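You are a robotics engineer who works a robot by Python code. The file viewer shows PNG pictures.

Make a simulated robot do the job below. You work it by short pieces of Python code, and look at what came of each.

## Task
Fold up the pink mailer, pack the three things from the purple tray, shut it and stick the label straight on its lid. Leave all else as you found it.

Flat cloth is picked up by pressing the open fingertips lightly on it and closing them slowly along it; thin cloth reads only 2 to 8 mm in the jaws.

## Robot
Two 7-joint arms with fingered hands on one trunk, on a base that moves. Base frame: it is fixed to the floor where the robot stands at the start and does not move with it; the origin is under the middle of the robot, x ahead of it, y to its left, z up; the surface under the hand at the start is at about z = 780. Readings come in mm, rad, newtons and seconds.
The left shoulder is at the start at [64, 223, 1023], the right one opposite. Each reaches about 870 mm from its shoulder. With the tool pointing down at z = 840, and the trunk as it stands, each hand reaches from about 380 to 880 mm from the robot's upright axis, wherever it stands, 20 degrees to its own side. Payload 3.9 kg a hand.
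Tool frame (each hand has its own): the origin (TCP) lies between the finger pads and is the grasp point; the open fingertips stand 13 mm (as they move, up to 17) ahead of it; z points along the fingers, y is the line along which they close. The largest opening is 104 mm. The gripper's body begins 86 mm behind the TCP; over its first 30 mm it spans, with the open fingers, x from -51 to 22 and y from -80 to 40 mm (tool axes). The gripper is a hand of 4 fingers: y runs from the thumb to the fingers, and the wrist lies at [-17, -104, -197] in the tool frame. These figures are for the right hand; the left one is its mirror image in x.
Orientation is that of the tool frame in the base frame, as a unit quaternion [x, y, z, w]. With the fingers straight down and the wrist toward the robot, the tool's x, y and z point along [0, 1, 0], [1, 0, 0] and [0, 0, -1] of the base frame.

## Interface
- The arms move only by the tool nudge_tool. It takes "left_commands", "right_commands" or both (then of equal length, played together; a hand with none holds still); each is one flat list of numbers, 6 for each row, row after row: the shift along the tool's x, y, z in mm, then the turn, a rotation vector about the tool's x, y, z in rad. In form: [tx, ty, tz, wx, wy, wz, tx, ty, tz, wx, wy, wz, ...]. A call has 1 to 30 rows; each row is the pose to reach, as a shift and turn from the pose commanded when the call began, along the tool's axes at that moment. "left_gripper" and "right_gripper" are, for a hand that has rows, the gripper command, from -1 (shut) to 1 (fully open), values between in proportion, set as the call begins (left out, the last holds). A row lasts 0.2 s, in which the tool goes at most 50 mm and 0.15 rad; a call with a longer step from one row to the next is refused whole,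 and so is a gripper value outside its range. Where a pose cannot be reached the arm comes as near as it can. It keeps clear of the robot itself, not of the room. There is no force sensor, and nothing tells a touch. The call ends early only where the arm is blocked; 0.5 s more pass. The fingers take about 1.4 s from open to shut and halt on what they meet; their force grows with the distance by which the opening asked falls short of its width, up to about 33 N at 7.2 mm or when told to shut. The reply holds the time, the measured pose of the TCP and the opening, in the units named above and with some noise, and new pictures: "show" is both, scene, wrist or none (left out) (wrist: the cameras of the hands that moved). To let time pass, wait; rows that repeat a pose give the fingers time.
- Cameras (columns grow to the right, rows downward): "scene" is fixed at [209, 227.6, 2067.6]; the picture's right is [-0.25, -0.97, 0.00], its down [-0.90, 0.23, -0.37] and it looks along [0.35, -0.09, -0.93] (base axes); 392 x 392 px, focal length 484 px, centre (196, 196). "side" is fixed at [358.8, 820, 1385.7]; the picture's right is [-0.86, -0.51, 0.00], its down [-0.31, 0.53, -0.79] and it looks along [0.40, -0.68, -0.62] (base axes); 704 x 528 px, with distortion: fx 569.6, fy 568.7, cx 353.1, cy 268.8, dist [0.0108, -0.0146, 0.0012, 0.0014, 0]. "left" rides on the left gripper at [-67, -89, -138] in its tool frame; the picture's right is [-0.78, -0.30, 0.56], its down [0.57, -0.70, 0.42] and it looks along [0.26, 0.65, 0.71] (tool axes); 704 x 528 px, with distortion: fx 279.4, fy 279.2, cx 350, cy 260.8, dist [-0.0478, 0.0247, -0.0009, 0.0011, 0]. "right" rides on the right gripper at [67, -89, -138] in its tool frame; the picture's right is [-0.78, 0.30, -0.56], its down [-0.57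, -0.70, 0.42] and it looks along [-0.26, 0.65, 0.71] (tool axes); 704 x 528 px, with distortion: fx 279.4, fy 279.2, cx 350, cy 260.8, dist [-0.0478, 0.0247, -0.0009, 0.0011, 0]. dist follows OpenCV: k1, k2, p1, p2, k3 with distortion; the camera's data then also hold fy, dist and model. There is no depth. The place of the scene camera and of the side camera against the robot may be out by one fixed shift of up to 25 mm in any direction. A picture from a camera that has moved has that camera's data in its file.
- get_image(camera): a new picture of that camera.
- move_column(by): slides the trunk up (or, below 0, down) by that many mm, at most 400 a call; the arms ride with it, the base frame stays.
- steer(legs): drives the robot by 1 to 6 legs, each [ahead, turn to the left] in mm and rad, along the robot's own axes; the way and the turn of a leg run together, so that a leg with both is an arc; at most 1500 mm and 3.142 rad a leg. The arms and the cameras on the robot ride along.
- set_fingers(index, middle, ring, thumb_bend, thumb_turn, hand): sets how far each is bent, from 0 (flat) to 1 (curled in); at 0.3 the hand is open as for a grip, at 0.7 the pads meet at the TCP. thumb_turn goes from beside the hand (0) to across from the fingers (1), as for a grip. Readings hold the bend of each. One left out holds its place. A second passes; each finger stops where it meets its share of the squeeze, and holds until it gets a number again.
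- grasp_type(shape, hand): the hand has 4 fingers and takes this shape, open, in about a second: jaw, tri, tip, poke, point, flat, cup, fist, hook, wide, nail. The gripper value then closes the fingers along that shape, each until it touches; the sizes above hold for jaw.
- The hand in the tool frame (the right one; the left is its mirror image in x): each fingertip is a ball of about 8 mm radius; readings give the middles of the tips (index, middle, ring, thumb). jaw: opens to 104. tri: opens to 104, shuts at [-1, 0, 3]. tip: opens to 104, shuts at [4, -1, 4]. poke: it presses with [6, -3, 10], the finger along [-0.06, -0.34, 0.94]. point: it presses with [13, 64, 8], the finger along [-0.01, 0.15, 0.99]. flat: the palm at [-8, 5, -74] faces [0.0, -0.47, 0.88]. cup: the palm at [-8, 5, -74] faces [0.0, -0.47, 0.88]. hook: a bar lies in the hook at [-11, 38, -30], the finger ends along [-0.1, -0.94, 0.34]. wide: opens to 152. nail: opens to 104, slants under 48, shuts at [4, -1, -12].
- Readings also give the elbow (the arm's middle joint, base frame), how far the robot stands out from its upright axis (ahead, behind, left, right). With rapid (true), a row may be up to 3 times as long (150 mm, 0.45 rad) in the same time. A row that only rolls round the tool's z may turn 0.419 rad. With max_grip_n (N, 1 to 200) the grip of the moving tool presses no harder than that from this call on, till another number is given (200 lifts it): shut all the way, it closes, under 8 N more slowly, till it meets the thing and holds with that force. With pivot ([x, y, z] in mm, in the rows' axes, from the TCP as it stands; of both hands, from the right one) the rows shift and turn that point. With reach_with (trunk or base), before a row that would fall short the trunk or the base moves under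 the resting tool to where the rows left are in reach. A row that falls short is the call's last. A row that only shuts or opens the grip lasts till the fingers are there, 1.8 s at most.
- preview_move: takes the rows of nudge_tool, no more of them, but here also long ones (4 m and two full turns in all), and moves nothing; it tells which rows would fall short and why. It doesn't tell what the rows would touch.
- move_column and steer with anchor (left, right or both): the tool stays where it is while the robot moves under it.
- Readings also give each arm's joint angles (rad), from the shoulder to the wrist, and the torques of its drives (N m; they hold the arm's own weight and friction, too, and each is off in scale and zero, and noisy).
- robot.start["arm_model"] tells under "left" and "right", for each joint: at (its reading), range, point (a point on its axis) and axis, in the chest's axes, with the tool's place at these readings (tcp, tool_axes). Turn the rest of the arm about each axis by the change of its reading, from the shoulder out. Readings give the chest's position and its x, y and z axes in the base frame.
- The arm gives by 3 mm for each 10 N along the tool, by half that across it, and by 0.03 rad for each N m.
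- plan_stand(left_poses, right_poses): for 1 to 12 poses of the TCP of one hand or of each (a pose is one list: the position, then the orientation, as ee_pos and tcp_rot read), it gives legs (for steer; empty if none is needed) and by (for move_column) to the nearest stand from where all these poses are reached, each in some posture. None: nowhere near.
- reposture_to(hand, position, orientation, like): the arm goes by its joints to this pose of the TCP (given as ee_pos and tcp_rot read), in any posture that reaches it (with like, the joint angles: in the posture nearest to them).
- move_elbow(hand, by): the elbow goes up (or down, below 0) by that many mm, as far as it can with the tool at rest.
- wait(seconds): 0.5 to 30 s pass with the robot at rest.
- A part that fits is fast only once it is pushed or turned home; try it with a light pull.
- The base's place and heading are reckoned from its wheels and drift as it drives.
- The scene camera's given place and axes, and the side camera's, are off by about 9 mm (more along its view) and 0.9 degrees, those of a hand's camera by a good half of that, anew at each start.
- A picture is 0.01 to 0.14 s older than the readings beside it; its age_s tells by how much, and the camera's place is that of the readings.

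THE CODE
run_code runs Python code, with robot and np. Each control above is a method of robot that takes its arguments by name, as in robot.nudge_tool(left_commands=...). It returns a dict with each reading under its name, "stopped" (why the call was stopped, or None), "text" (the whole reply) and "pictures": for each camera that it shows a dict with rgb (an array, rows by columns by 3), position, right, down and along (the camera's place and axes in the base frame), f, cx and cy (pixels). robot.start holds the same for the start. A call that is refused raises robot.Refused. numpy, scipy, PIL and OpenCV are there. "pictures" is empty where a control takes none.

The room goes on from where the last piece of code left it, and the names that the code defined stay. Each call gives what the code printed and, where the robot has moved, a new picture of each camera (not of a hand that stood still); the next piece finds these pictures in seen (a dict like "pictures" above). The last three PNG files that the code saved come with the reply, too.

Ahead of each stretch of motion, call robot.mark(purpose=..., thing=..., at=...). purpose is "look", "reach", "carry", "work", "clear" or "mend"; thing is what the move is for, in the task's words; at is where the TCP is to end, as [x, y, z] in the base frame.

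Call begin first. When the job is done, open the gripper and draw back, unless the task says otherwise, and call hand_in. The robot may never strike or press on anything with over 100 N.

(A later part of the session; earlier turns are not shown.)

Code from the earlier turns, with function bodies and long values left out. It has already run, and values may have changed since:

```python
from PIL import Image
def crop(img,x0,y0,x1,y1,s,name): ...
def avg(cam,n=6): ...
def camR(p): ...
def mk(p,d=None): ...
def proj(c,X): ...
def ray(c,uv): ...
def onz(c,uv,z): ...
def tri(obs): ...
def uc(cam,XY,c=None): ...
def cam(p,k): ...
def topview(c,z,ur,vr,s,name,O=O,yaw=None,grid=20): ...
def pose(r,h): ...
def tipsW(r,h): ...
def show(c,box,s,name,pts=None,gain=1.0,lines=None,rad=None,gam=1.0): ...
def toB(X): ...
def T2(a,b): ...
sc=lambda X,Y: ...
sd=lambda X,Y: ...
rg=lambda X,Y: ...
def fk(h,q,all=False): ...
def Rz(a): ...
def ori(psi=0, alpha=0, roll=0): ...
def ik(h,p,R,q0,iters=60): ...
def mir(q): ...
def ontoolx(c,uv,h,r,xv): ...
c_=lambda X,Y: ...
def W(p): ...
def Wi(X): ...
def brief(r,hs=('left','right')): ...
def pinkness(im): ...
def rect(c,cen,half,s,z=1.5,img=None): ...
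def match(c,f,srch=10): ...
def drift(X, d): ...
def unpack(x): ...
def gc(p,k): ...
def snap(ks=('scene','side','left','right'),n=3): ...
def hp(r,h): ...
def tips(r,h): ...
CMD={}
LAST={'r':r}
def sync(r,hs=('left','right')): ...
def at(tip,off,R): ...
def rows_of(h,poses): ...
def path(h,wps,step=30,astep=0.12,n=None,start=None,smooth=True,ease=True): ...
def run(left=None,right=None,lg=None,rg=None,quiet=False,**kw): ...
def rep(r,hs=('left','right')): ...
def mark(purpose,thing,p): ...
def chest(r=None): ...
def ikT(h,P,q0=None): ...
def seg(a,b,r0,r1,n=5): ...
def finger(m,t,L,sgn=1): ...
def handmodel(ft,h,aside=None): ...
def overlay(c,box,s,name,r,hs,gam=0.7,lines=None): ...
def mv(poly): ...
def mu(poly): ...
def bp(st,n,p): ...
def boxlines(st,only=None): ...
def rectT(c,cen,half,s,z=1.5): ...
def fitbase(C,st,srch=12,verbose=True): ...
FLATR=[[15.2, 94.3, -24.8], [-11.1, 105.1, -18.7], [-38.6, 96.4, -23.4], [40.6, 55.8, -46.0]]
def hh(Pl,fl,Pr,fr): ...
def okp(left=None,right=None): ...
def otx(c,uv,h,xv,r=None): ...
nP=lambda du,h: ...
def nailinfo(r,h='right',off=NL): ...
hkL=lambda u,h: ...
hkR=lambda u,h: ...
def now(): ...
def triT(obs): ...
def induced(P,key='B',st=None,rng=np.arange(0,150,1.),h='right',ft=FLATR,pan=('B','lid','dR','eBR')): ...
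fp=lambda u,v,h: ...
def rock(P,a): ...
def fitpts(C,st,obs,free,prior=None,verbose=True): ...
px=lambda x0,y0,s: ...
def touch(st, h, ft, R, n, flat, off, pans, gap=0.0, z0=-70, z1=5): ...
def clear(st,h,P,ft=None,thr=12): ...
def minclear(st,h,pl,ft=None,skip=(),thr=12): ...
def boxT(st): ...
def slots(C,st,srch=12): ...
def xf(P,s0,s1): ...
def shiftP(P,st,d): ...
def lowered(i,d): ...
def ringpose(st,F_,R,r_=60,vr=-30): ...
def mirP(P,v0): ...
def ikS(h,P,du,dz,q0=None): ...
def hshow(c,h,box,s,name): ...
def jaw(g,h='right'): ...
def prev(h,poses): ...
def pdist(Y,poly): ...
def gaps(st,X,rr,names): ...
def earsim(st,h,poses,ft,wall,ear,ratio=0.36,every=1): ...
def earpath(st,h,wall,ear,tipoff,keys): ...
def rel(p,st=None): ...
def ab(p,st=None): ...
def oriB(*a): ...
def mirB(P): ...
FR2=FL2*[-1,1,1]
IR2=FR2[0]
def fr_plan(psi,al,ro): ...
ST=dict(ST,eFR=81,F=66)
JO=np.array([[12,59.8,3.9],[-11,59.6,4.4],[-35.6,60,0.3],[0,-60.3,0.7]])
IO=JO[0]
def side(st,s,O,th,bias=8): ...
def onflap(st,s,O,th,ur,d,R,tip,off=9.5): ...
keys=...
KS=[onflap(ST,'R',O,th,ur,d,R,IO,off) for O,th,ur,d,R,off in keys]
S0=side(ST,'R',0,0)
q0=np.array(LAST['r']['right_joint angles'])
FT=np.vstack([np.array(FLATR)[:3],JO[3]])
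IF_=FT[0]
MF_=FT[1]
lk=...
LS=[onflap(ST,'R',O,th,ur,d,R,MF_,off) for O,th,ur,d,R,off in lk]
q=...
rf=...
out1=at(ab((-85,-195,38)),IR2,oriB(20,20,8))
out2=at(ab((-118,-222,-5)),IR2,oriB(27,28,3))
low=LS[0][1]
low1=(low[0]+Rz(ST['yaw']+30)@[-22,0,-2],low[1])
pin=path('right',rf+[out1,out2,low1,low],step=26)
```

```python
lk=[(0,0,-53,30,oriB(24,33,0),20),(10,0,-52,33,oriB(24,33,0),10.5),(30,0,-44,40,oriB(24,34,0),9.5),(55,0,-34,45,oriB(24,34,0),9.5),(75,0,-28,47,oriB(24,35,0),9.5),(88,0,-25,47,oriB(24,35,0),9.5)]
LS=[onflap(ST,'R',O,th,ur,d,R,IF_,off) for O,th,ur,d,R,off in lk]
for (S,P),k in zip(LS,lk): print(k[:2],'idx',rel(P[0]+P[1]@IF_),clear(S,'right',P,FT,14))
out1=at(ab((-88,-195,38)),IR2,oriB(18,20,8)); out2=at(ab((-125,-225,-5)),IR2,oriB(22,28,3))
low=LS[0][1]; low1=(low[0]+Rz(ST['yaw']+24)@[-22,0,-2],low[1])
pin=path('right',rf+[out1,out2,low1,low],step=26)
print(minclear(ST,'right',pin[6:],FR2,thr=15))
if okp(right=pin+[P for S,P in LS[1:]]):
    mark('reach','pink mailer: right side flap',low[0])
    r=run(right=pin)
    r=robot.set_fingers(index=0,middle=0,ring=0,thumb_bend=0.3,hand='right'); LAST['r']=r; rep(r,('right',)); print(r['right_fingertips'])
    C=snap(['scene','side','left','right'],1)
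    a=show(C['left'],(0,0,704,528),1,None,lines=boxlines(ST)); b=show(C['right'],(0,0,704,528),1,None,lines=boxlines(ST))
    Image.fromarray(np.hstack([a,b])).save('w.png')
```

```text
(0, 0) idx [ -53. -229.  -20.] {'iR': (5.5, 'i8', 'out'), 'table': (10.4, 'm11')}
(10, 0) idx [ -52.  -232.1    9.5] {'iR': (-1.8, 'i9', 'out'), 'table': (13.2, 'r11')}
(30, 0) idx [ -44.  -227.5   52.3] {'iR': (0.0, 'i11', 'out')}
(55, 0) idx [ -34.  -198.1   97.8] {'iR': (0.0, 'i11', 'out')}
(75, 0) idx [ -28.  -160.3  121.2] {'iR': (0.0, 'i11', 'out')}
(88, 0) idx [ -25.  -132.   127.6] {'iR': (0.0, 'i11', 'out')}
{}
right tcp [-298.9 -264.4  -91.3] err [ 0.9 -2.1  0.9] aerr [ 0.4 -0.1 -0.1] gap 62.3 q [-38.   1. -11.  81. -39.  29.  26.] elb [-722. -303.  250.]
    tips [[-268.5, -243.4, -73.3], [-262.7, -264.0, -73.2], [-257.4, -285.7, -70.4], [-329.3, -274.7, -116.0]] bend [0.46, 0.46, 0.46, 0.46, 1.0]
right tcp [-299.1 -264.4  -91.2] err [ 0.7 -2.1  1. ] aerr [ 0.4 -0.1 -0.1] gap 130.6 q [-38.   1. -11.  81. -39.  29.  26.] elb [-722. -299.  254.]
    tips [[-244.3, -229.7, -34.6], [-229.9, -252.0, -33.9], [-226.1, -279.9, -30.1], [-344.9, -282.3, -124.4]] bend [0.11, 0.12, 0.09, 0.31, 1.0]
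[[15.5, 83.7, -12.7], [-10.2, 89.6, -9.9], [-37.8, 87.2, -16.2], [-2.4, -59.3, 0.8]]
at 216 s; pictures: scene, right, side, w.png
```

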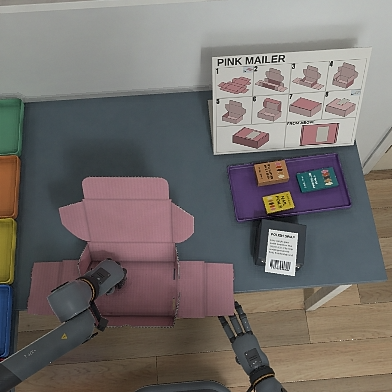

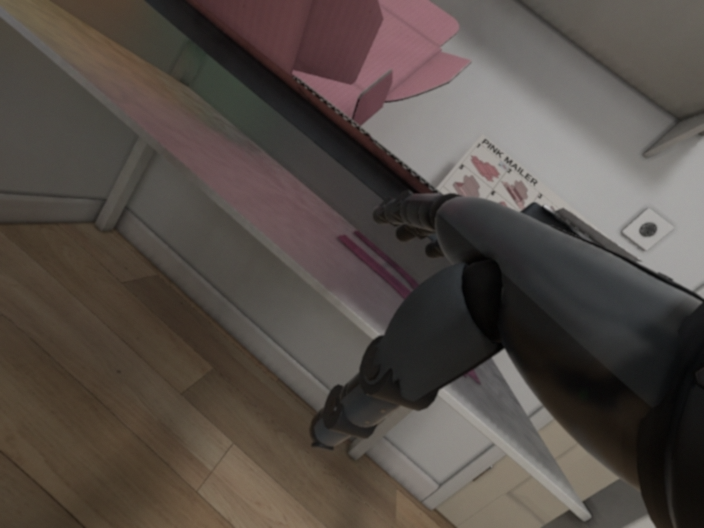

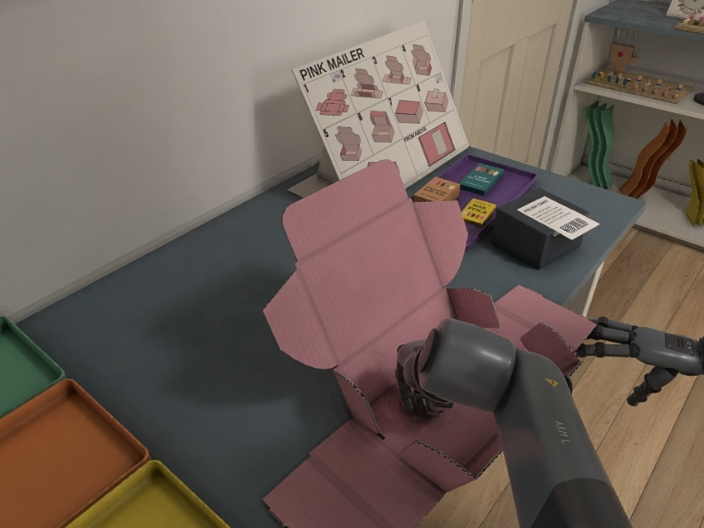

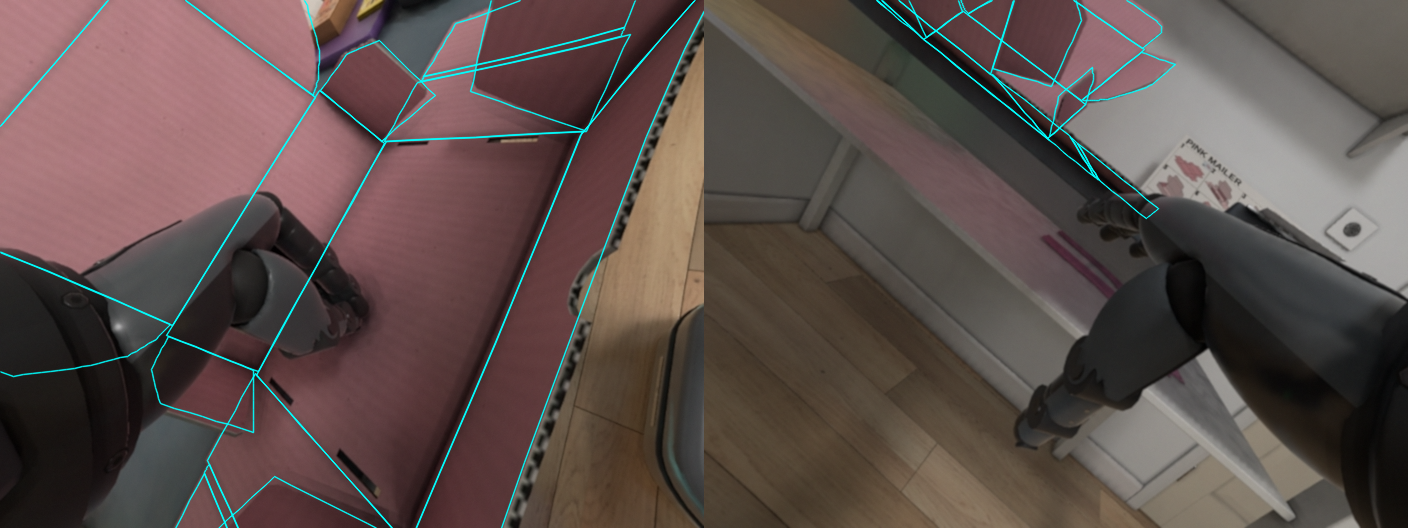

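```python
pr_=path('right',[(P[0]+[0,1.5,0],P[1]) for S,P in LS[1:]],step=15)
print(len(pr_))
if okp(right=pr_):
    mark('work','pink mailer: right side up',LS[-1][1][0])
    r=run(right=pr_); rep(r,('left',)); print(r['right_fingertips'])
    C=snap(['scene','side','left','right'],1); S1=fitbase(C,side(ST,'R',82,12),8)
    a=show(C['left'],(0,0,704,528),1,None,lines=boxlines(S1)); b=show(C['right'],(0,0,704,528),1,None,lines=boxlines(S1))
    Image.fromarray(np.hstack([a,b])).save('w.png')
```

```text
17
right tcp [-260.8 -167.7   53. ] err [ 0.  -1.9 -0.2] aerr [ 0.3 -0.   0.2] gap 144.2 q [-46.   1. -28. 109. -49.   6.  34.] elb [-757. -291.  281.]
    tips [[-205.5, -131.3, 129.3], [-186.4, -153.8, 131.2], [-186.3, -183.2, 128.3], [-305.5, -185.5, 18.2]] bend [0.0, 0.0, 0.0, 0.32, 1.0]
left tcp [-159.5   35.4   14.4] err [3.1 0.5 6.9] aerr [-0.3 -0.   0.1] gap 0.0 q [ 19.  53. -61. 108.  26. -36.  27.] elb [-469.  342.  324.]
    tips [[-163.4, 29.2, 12.0], [-150.6, 41.9, 10.9], [-136.3, 55.4, 13.9], [-161.1, 38.7, 13.7]] bend [0.72, 0.72, 0.71, 0.73, 1.0]
[[16.7, 96.4, -25.4], [-10.8, 106.3, -20.9], [-38.7, 96.9, -24.1], [-2.4, -59.3, 0.8]]
base [-167.6   -4.1   -5.1] [('left', [0.5, -0.2]), ('left', [-0.0, 0.3]), ('left', [-0.5, -0.1])]
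at 220 s; pictures: scene, right, side, w.png
```

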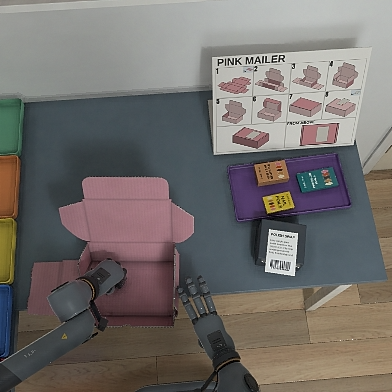

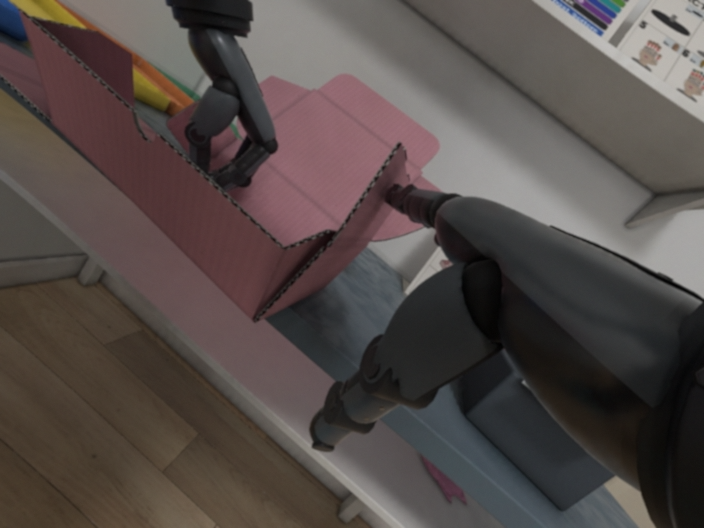

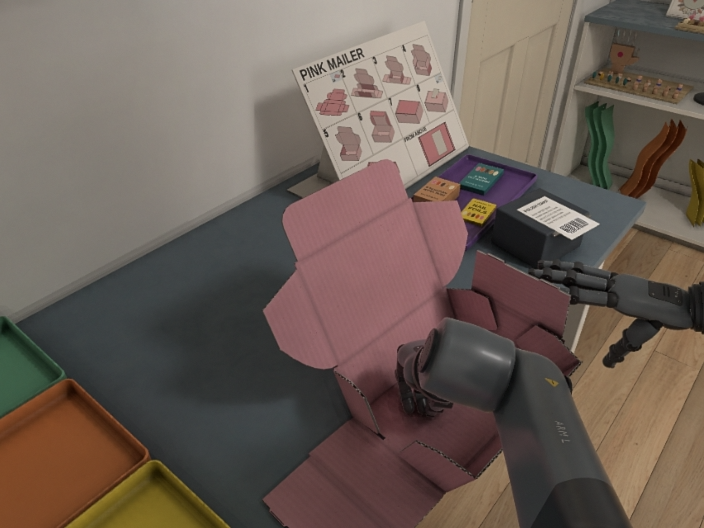

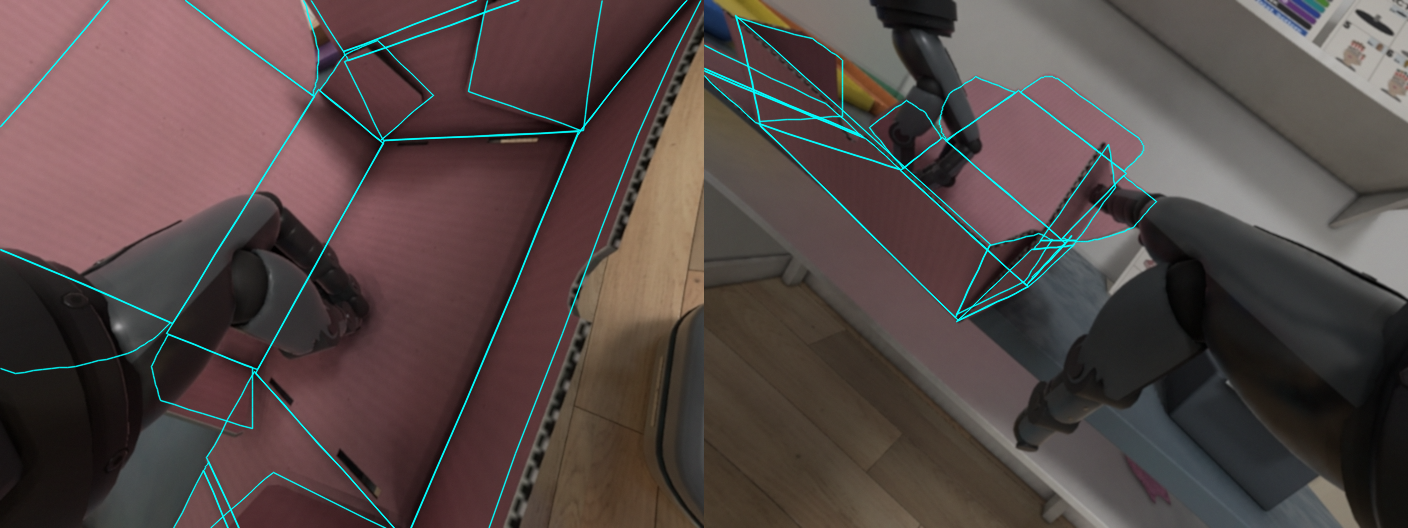

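```python
ST=dict(ST,u=-168.5,v=-3.8,yaw=-5.1,F=64,eFR=90,eBR=90)
rk=[(86,10,-26,47,oriB(24,36,0),9.5),(90,26,-22,46,oriB(19,35,5),9.5),(90,46,-20,46,oriB(13,32,10),9.5),(90,60,-8,46,oriB(10,30,13),9.5),(90,69,22,46,oriB(9,29,14),9.5)]
RS=[onflap(ST,'R',O,th,ur,d,R,IO,off) for O,th,ur,d,R,off in rk]
q=np.array(LAST['r']['right_joint angles'])
for (S,P),k in zip(RS,rk):
    q,e,ea,J,mg=ikT('right',P,q)
    print(k[:2],'idx',rel(P[0]+P[1]@IO),'ring',rel(P[0]+P[1]@JO[2]),'th',rel(P[0]+P[1]@JO[3]),clear(S,'right',P,JO,14),hh(CMD['left'],jaw(-1,'left'),P,JO),np.degrees(q).round(),round(e))
for F_ in (80,85,88,90,92): print(F_,clear(dict(RS[-1][0],F=F_,B=90,lid=0),'right',RS[-1][1],JO,20))
print(okp(right=[P for S,P in RS]))
```

```text
(86, 10) idx [ -26.  -127.3  128.5] ring [  -8.4 -171.5  131.6] th [-111.6 -178.5   60.5] {'iR': (0.0, 'i11', 'out')} (134, 'i0', 'i11') [-45.   6. -32. 115. -53.  -1.  39.] 0
(90, 26) idx [ -22.  -104.   126.1] ring [  -8.3 -149.7  125. ] th [-114.7 -142.5   59. ] {'iR': (-0.0, 'i11', 'out')} (110, 'palm', 'i11') [-49.  -5. -34. 112. -57.  -1.  39.] 0
(90, 46) idx [-20.  -87.9 118.8] ring [ -11.  -134.5  113.6] th [-120.6 -112.4   56.7] {'F': (7.0, 't9', 'out'), 'eFR': (8.8, 't9', 'in'), 'iR': (-0.0, 'i11', 'out')} (93, 'palm', 'i11') [-54. -16. -36. 109. -60.  -1.  38.] 0
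(90, 60) idx [ -8.  -78.6 110.7] ring [  -1.4 -125.3  103.2] th [-112.2  -95.8   52.2] {'F': (-0.9, 't9', 'out'), 'eFR': (9.0, 't8', 'in'), 'iR': (-0.0, 'i11', 'out')} (79, 'i0', 'i11') [-53. -20. -35. 106. -68.  -1.  48.] 0
(90, 69) idx [ 22.  -73.7 104.5] ring [  27.8 -120.4   96.1] th [-83.6 -88.7  47.8] {'F': (2.9, 't10', 'in'), 'eFR': (8.8, 't7', 'in'), 'eBR': (9.1, 'r11', 'out'), 'tR': (9.1, 'r11', 'out'), 'iR': (-0.0, 'i11', 'out')} (69, 'i0', 'i11') [-24.  11. -44. 103. -70. -31.  87.] 0
80 {'F': (-9.1, 't8', 'out'), 'eFR': (9.2, 't7', 'in'), 'eBR': (19.4, 'r11', 'out'), 'oR': (14.2, 'r11', 'out'), 'tR': (9.1, 'r11', 'out'), 'iR': (-0.0, 'i11', 'out')}
85 {'F': (-4.1, 't10', 'out'), 'eFR': (10.8, 't7', 'in'), 'eBR': (19.4, 'r11', 'out'), 'oR': (14.2, 'r11', 'out'), 'tR': (9.1, 'r11', 'out'), 'iR': (-0.0, 'i11', 'out')}
88 {'F': (-1.6, 't10', 'out'), 'eFR': (12.7, 't7', 'in'), 'eBR': (19.4, 'r11', 'out'), 'oR': (14.2, 'r11', 'out'), 'tR': (9.1, 'r11', 'out'), 'iR': (-0.0, 'i11', 'out')}
90 {'F': (0.1, 't10', 'out'), 'eFR': (14.1, 't7', 'in'), 'eBR': (19.4, 'r11', 'out'), 'oR': (14.2, 'r11', 'out'), 'tR': (9.1, 'r11', 'out'), 'iR': (-0.0, 'i11', 'out')}
92 {'F': (1.7, 't10', 'out'), 'eFR': (15.8, 't7', 'in'), 'eBR': (19.4, 'r11', 'out'), 'oR': (14.2, 'r11', 'out'), 'tR': (9.1, 'r11', 'out'), 'iR': (-0.0, 'i11', 'out')}
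PREVIEW right hand would fall short: row 2, 3, 4, 5 (row 2: the arm would meet the robot's body; short by 4.0 mm and 0.017 rad; another posture of the arm reaches the last pose; with reach_with the robot looks for a place from which the rows are in reach)
right fingertips at the last pose, as now bent (base frame): [[518.0, 223.0, 928.0], [526.0, 195.0, 922.0], [514.0, 169.0, 914.0], [395.0, 240.0, 827.0]]
False
at 220 s; pictures: scene, side
```

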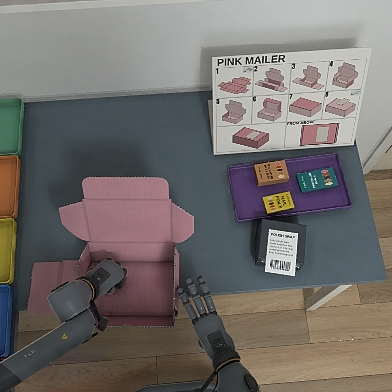

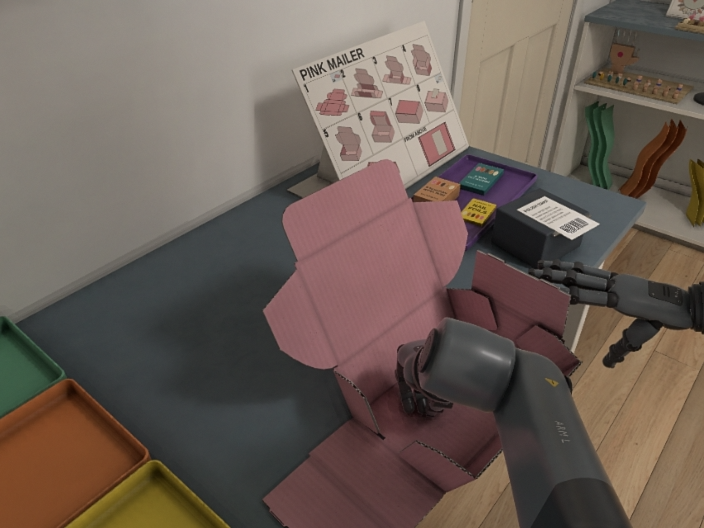

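```python
def sh(pl,d): return [(P[0]+d,P[1]) for P in pl]
w=[P for S,P in RS]
print('fine',prev('right',path('right',w,step=12)))
for du in (50,90): print(du,prev('right',path('right',sh(w,np.array([du,0,0.])),step=14)))
for nm,os_ in (('a',[(30,32,0),(28,28,10),(24,24,18),(20,22,22),(18,22,24)]),('b',[(26,30,5),(22,24,12),(17,20,16),(13,20,18),(12,20,18)])):
    w2=[onflap(ST,'R',k[0],k[1],k[2],k[3],oriB(*o),IO,9.5)[1] for k,o in zip(rk,os_)]
    print(nm,prev('right',path('right',w2,step=12)),[rel(P[0]+P[1]@JO[3]) for P in w2[-3:]])
```

```text
fine right hand would fall short: row 8, 9, 10, 11, 12, 13, 14, 15 (row 8: the arm would meet the robot's body; short by 9.0 mm and 0.035 rad; another posture of the arm reaches the last pose; with reach_with the robot looks for a plac
50 ok
90 ok
a ok [array([-122.6, -130.5,   71.4]), array([-115.3, -112.8,   67.3]), array([ -86.9, -102.7,   61.2])]
b ok [array([-128.7, -122.2,   78.9]), array([-119.1, -103.9,   70.8]), array([-89.5, -97.1,  64.6])]
at 220 s; pictures: scene, side
```

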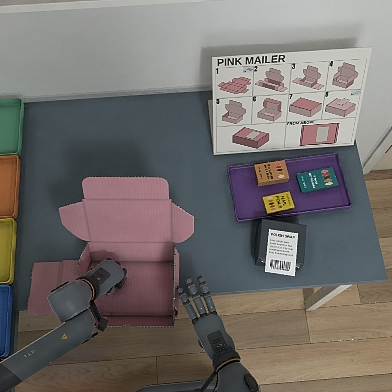

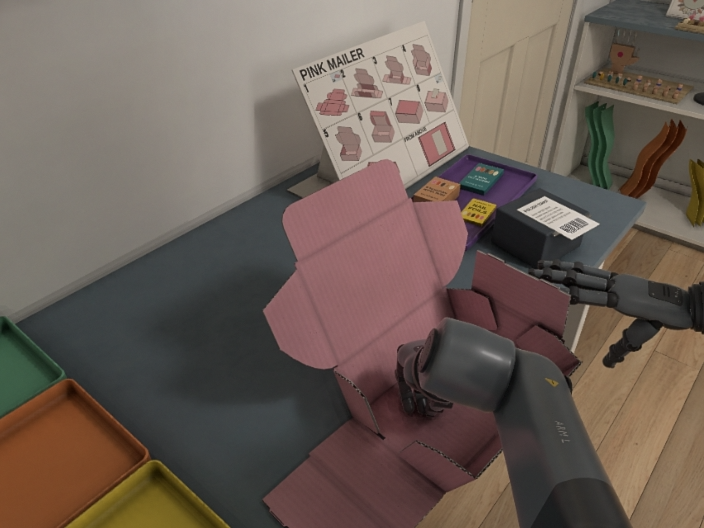

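```python
rk=[(86,10,-27,47,oriB(29,33,0),9.5),(90,26,-26,46,oriB(27,30,9),9.5),(90,46,-27,46,oriB(22,27,16),9.5),(90,62,-18,46,oriB(18,26,20),9.5),(90,69,24,47,oriB(16,25,20),9.5)]
RS=[onflap(ST,'R',O,th,ur,d,R,IO,off) for O,th,ur,d,R,off in rk]
for (S,P),k in zip(RS,rk): print(k[:2],'idx',rel(P[0]+P[1]@IO),'ring',rel(P[0]+P[1]@JO[2]),'th',rel(P[0]+P[1]@JO[3]),clear(S,'right',P,JO,10))
print(clear(dict(RS[-1][0],F=90,B=90,lid=0),'right',RS[-1][1],JO,20))
w=sh([P for S,P in RS],np.array([0,1.5,0]))
pc=path('right',w[:1],n=5,ease=False); pr_=path('right',w[1:],start=w[0],step=10)
print(prev('right',pc+pr_),len(pr_))
for P in pr_: print(rel(P[0]+P[1]@JO[3]),clear(dict(ST),'right',P,JO,10).get('F'))
```

```text
(86, 10) idx [ -27.  -127.3  128.5] ring [  -5.5 -169.8  131.7] th [-110.8 -187.4   65.8] {'iR': (0.0, 'i11', 'out')}
(90, 26) idx [ -26.  -104.   126.1] ring [  -5.9 -147.1  121.8] th [-118.8 -154.6   67.7] {'iR': (-0.0, 'i11', 'out')}
(90, 46) idx [-27.  -87.9 118.8] ring [ -10.9 -131.7  108.8] th [-128.6 -126.    65.8] {'iR': (-0.0, 'i11', 'out')}
(90, 62) idx [-18.  -77.4 109.4] ring [  -5.2 -121.5   96.3] th [-123.8 -105.8   58.5] {'F': (8.7, 't9', 'out'), 'tR': (9.3, 'r11', 'out'), 'iR': (-0.0, 'i11', 'out')}
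(90, 69) idx [ 24.  -72.8 104.9] ring [  35.4 -117.3   91.7] th [-83.3 -98.3  55.8] {'F': (6.6, 't10', 'in'), 'eFR': (-0.3, 't8', 'in'), 'eBR': (2.5, 'r11', 'out'), 'oR': (5.5, 't8', 'in'), 'tR': (3.9, 'r11', 'out'), 'iR': (-0.4, 'm11', 'out')}
{'F': (-0.2, 't10', 'out'), 'eFR': (4.8, 't8', 'in'), 'eBR': (14.3, 'r11', 'out'), 'oR': (5.5, 't8', 'in'), 'tR': (3.9, 'r11', 'out'), 'iR': (-0.4, 'm11', 'out')}
ok 14
[-112.6 -178.7   66.3] None
[-114.4 -171.1   66.8] None
[-116.4 -162.8   67.2] None
[-118.8 -153.5   67.6] None
[-122.5 -142.5   67.6] None
[-126.9 -130.9   66.6] None
[-128.9 -119.1   64.2] None
[-125.9 -107.3   59.6] None
[-120.9 -103.2   57.9] (5.8, 't9', 'out')
[-114.3 -101.5   56.9] (-0.9, 't9', 'out')
[-106.9 -100.1   56.3] (-8.2, 't9', 'out')
[-99.2 -98.8  55.9] (-7.7, 't10', 'in')
[-91.5 -97.8  55.8] (-0.8, 't10', 'in')
[-83.5 -96.8  55.8] (6.5, 't10', 'in')
at 220 s; pictures: scene, side
```

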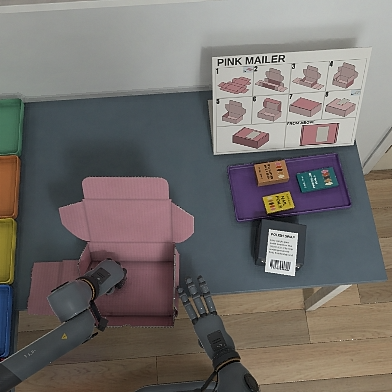

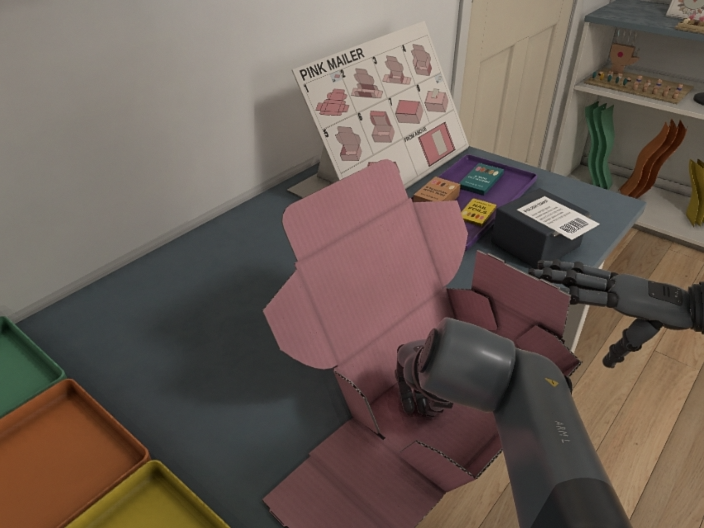

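```python
pr_=path('right',w[1:4],start=w[0],step=10)
if okp(right=pc+pr_):
    mark('work','pink mailer: roll the right inner wall over',w[3][0])
    r=run(right=pc+pr_,rg=1); rep(r,('left',)); print(r['right_fingertips'],r['right_shape'])
    C=snap(['scene','side','left','right'],1); S1=fitbase(C,side(ST,'R',90,62),8)
    a=show(C['left'],(0,0,704,528),1,None,lines=boxlines(S1)); b=show(C['right'],(0,0,704,528),1,None,lines=boxlines(S1))
    Image.fromarray(np.hstack([a,b])).save('w.png'); show(C['right'],(100,100,500,450),3,'r.png',gain=1.5)
```

```text
right tcp [-246.9  -94.5   86.7] err [-0.3 -0.9  2.7] aerr [ 0.5 -0.5  0. ] gap 94.1 q [-35.   9. -41. 114. -41. -18.  53.] elb [-720. -330.  254.]
    tips [[-195.8, -79.4, 112.5], [-189.4, -100.0, 105.1], [-185.4, -123.7, 100.1], [-299.8, -96.3, 61.0]] bend [0.32, 0.3, 0.3, 0.35, 0.98]
left tcp [-159.5   35.4   14.4] err [3.1 0.5 6.9] aerr [-0.2 -0.1  0.1] gap 0.0 q [ 19.  53. -61. 108.  26. -36.  27.] elb [-468.  340.  326.]
    tips [[-163.4, 29.2, 12.0], [-150.6, 41.9, 10.9], [-136.3, 55.4, 14.0], [-161.1, 38.7, 13.7]] bend [0.72, 0.72, 0.71, 0.73, 1.0]
[[11.8, 57.9, 3.2], [-10.9, 59.5, 3.4], [-35.1, 59.8, -0.5], [0.7, -58.8, 1.4]] jaw
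base [-167.7   -4.1   -5.3] [('left', [0.8, 0.1]), ('left', [-0.1, 0.2]), ('left', [-0.2, 0.5]), ('right', [-0.3, -1.0])]
at 224 s; pictures: scene, right, side, w.png, r.png
```

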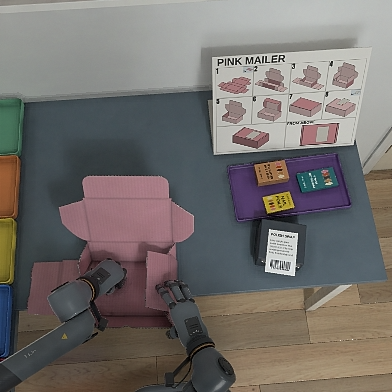

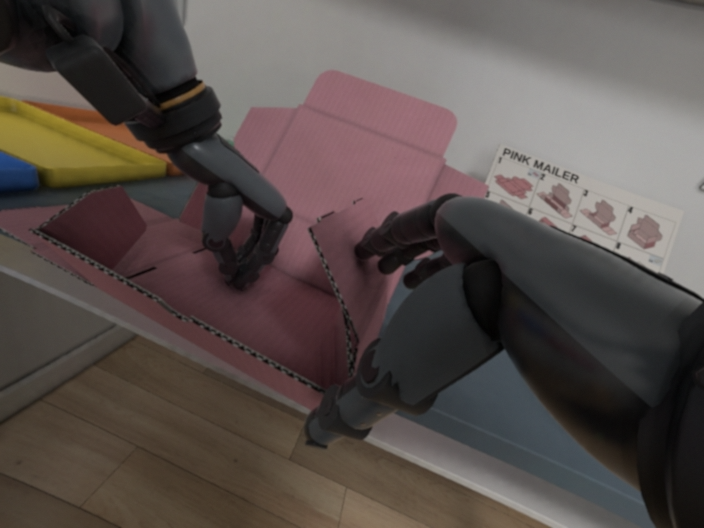

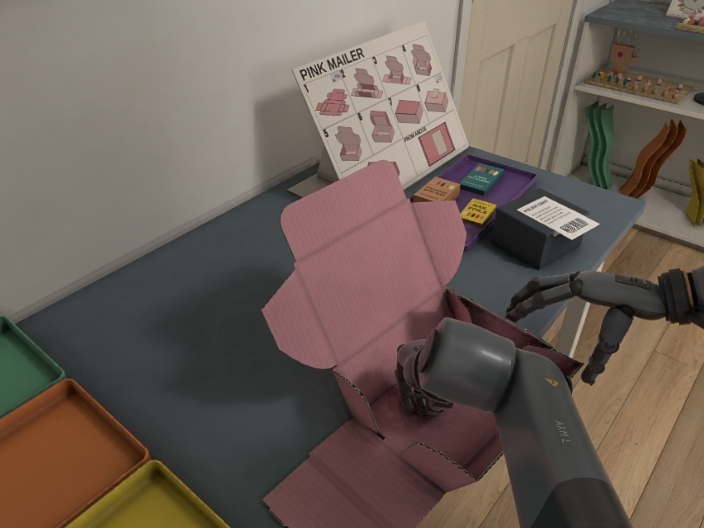

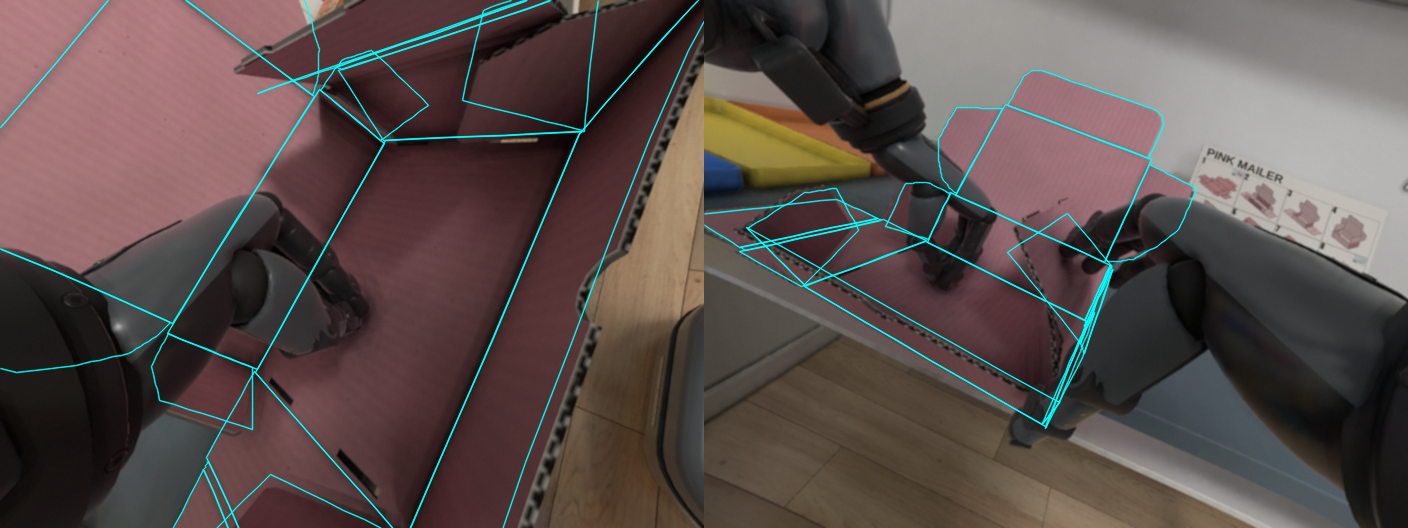

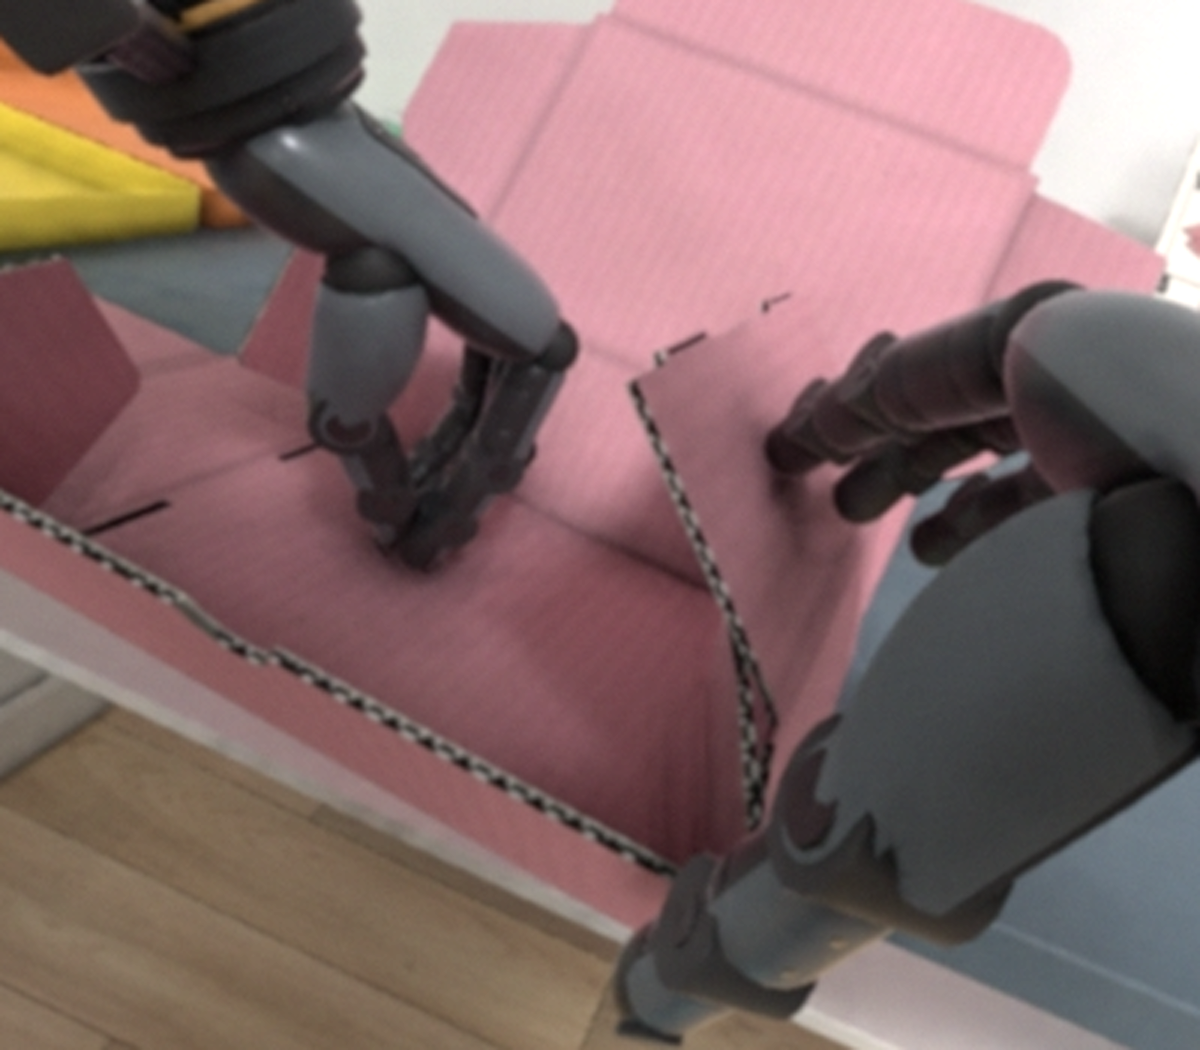

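```python
pr=px(100,100,3)
S1=fitpts(C,dict(S1,oR=94,tR=28,iR=25),[('right','iR',(-68.5,-270),pr(633,385)),('left','iR',(68.5,-270),np.array([237.,70.])),('right','iR',(-72,-199),pr(752,790))],['oR','tR','iR'],prior={'oR':10,'tR':15,'iR':15})
ST=dict(ST,u=-168,v=-4,yaw=-5.2)
rk2=[(90,69,0,46,oriB(15,24,17),9.5),(90,76,25,46,oriB(12,23,13),9.5)]
RS2=[onflap(ST,'R',O,th,ur,d,R,IO,off) for O,th,ur,d,R,off in rk2]
for (S,P),k in zip(RS2,rk2): print(k[:2],'idx',rel(P[0]+P[1]@IO),'ring',rel(P[0]+P[1]@JO[2]),'th',rel(P[0]+P[1]@JO[3]),clear(dict(S,F=90),'right',P,JO,10))
pr_=path('right',sh([P for S,P in RS2],np.array([0,1,-1.])),step=9); print(len(pr_),prev('right',pr_))
```

```text
{'oR': 100.5, 'tR': 64.5, 'iR': -34.2} res [ 1.4  0.8 25.6]
(90, 69) idx [  0.  -73.7 104.5] ring [  10.8 -119.    93.8] th [-107.7 -100.6   57.1] {'tR': (6.4, 'r11', 'out'), 'iR': (-0.0, 'i11', 'out')}
(90, 76) idx [ 25.  -70.6  99.2] ring [  33.6 -117.    91.8] th [-84.  -95.6  53.7] {'F': (0.5, 't10', 'out'), 'eFR': (8.9, 't8', 'in'), 'eBR': (2.7, 'r11', 'out'), 'oR': (9.8, 'r11', 'in'), 'tR': (4.2, 'r11', 'out'), 'iR': (-0.3, 'm11', 'out')}
6 ok
at 226 s; pictures: scene, side
```

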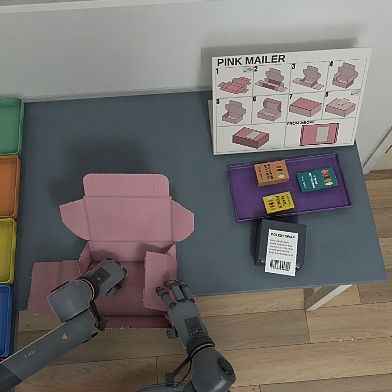

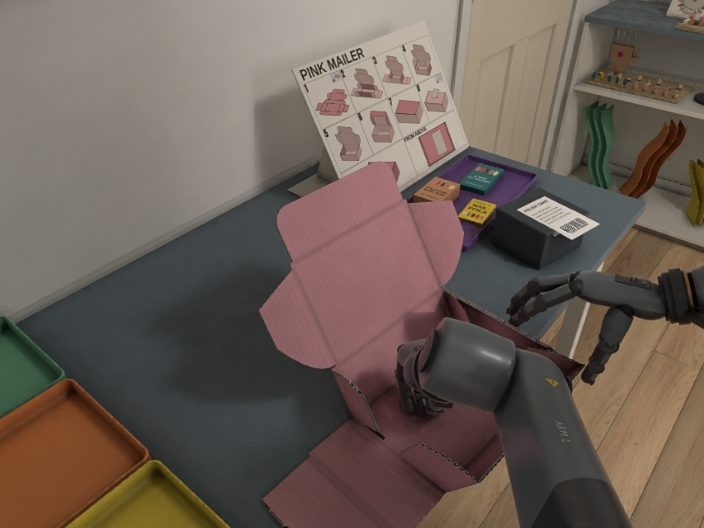

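```python
wa=[at(ab((-15,-76,101)),IO,oriB(17,22,15)),at(ab((2,-74,97.5)),IO,oriB(14,21,13)),at(ab((27,-71,96)),IO,oriB(12,21,11))]
for P in wa: print('ring',rel(P[0]+P[1]@JO[2]),'th',rel(P[0]+P[1]@JO[3]))
pr_=path('right',wa,step=8)
if okp(right=pr_):
    mark('work','pink mailer: front wall upright under the right roll',wa[-1][0])
    r=run(right=pr_); rep(r,('left',)); print(r['right_fingertips'])
    C=snap(['scene','side','left','right'],1); S1=fitbase(C,side(dict(ST,F=90),'R',90,78),8)
    a=show(C['left'],(0,0,704,528),1,None,lines=boxlines(S1),gain=1.3); b=show(C['right'],(0,0,704,528),1,None,lines=boxlines(S1),gain=1.3)
    Image.fromarray(np.hstack([a,b])).save('w.png'); show(C['left'],(200,0,704,300),2,'l.png',gain=2.0)
```

```text
ring [  -2.4 -121.2   92. ] th [-122.4 -109.6   57.3]
ring [  12.3 -120.    90.1] th [-107.3 -104.    55.8]
ring [  35.8 -117.6   90.3] th [-82.9 -98.6  54.4]
right tcp [-205.2  -93.9   78.3] err [-1.8 -1.7  2.1] aerr [ 0.1 -0.5  0.4] gap 98.9 q [-20.  12. -46. 109. -45. -38.  62.] elb [-650. -354.  225.]
    tips [[-158.6, -79.6, 93.7], [-147.2, -101.0, 94.5], [-145.3, -125.4, 93.5], [-262.7, -98.2, 55.8]] bend [0.37, 0.3, 0.3, 0.21, 0.98]
left tcp [-156.7   35.1   15.2] err [5.9 0.1 7.7] aerr [ 0.  -0.3  0.2] gap 0.0 q [ 19.  53. -61. 108.  25. -36.  27.] elb [-468.  340.  326.]
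    tips [[-160.6, 28.8, 12.8], [-147.8, 41.6, 11.7], [-133.6, 55.1, 14.9], [-157.2, 37.0, 13.9]] bend [0.72, 0.71, 0.71, 0.74, 1.0]
[[11.2, 49.6, 5.0], [-10.9, 59.5, 3.4], [-35.1, 59.8, -0.5], [-1.3, -61.9, 0.0]]
few slots [('left', array([-39.3, 112.1]), array([-195.5,  110.6]), np.float32(0.7723883))]
at 230 s; pictures: scene, right, side, w.png, l.png
```

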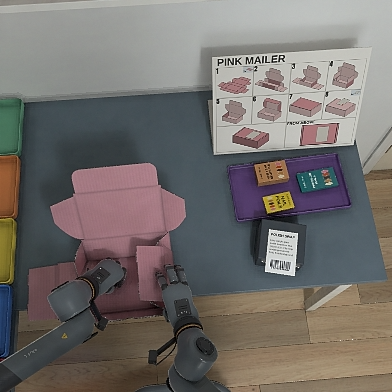

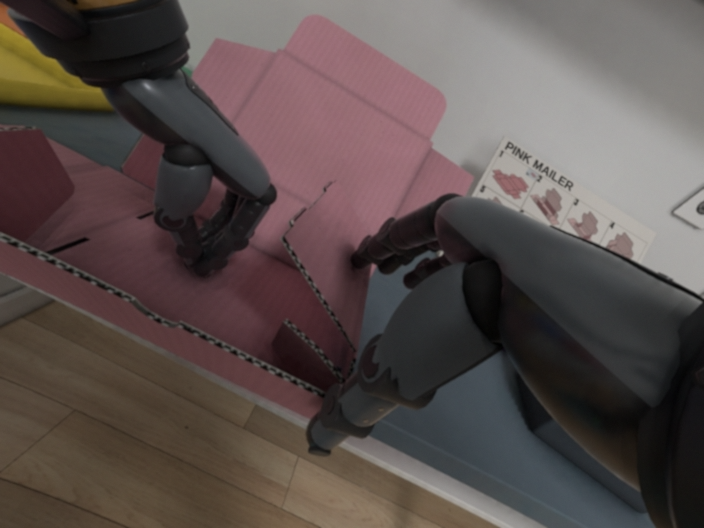

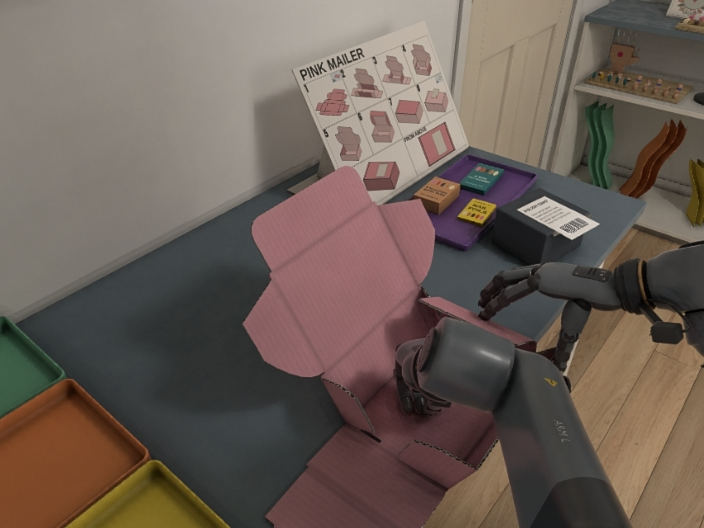

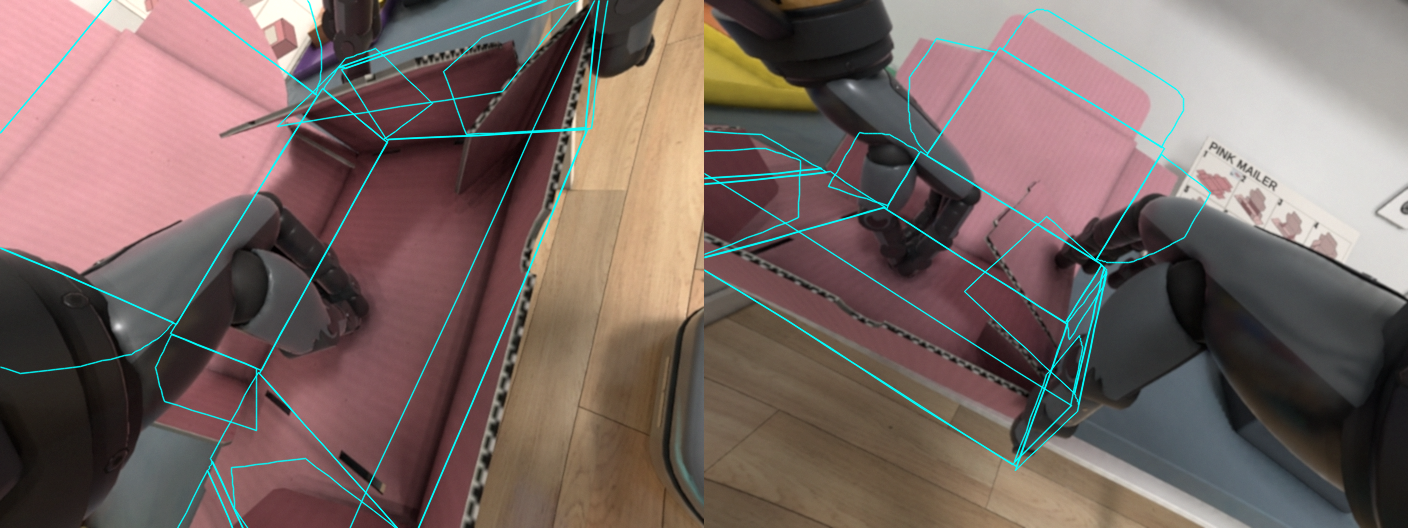

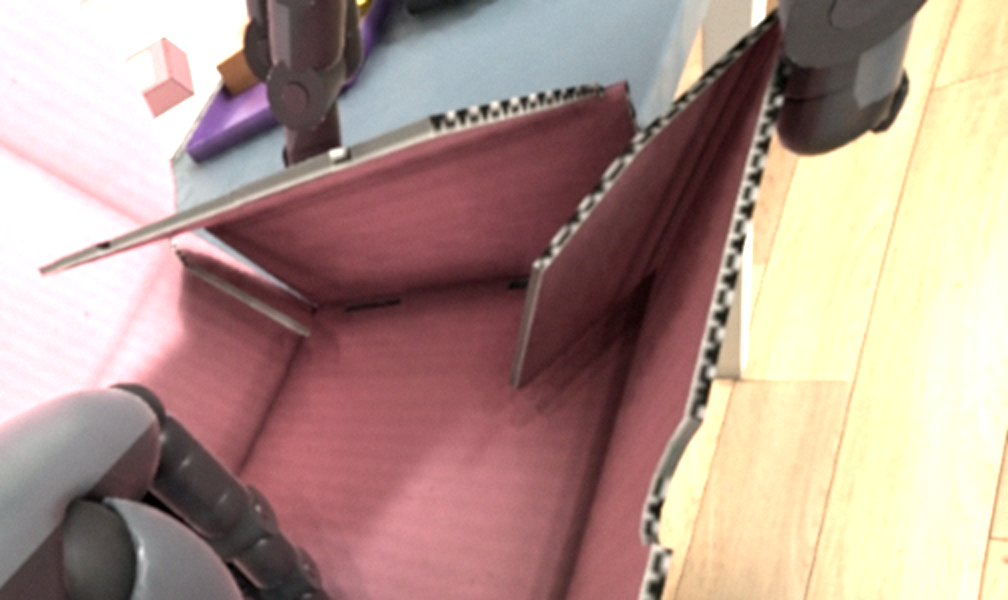

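```python
pl=px(200,0,2)
show(C['right'],(150,120,480,450),3,'r.png',gain=1.6)
obs=[('left','base',(39.3,-112.1),pl(373,304)),('left','base',(-39.3,112.1),np.array([358.,472.])),('left','base',(39.3,112.1),np.array([279.,403.])),('left','base',(74,-116),pl(314,311)),
('left','iR',(68.5,-270),pl(42,271)),('left','iR',(-68.5,-270),pl(437,123)),('left','iR',(-72,-199),pl(605,92)),('left','oR',(-76,-192),pl(628,86)),
('left','eFR',(-78,-185.5),pl(515,386)),('left','eFR',(-130,-185.5),pl(540,265)),('left','eBR',(78,-185.5),pl(308,334)),('left','eBR',(130,-185.5),pl(182,256)),
('left','F',(-147,-15),pl(696,420)),('left','F',(-147,15),pl(663,550)),('right','iR',(-68.5,-270),np.array([285.,240.])),('right','eFR',(-130,-185.5),np.array([285.,322.]))]
S1=fitpts(C,dict(ST,u=-155,yaw=2,oR=108,tR=20,iR=15,F=72,eFR=135,eBR=135),obs,['u','v','yaw','oR','tR','iR','F','B','eFR','eBR'],prior={'tR':10,'iR':10})
a=show(C['left'],(0,0,704,528),1,None,lines=boxlines(S1),gain=1.3); b=show(C['right'],(0,0,704,528),1,None,lines=boxlines(S1),gain=1.3)
Image.fromarray(np.hstack([a,b])).save('w.png')
print(rel(tips(r,'right'),S1),clear(S1,'right',hp(r,'right')),rel(tips(r,'left'),S1))
```

```text
{'u': -154.2, 'v': -1.8, 'yaw': 2.5, 'oR': 107.1, 'tR': 38.7, 'iR': 0.9, 'F': 67.5, 'B': 54.2, 'eFR': 153.5, 'eBR': 130.6} res [ 1.   8.8  2.6  2.5  1.7  0.3  2.7  1.6  3.4  0.7  1.7  3.5 14.8  4.6  4.6  2.6]
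[[  -7.8  -77.5   93.7]
 [   2.6  -99.4   94.5]
 [   3.5 -123.8   93.5]
 [-112.6  -91.5   55.8]] {'F': (1.4, 't9', 'out'), 'eFR': (10.3, 't9', 'in'), 'iR': (-0.7, 'i11', 'out')} [[-5.  30.9 12.8]
 [ 8.3 43.1 11.7]
 [23.1 55.9 14.9]
 [-1.2 38.9 13.9]]
at 230 s; pictures: r.png, w.png
```

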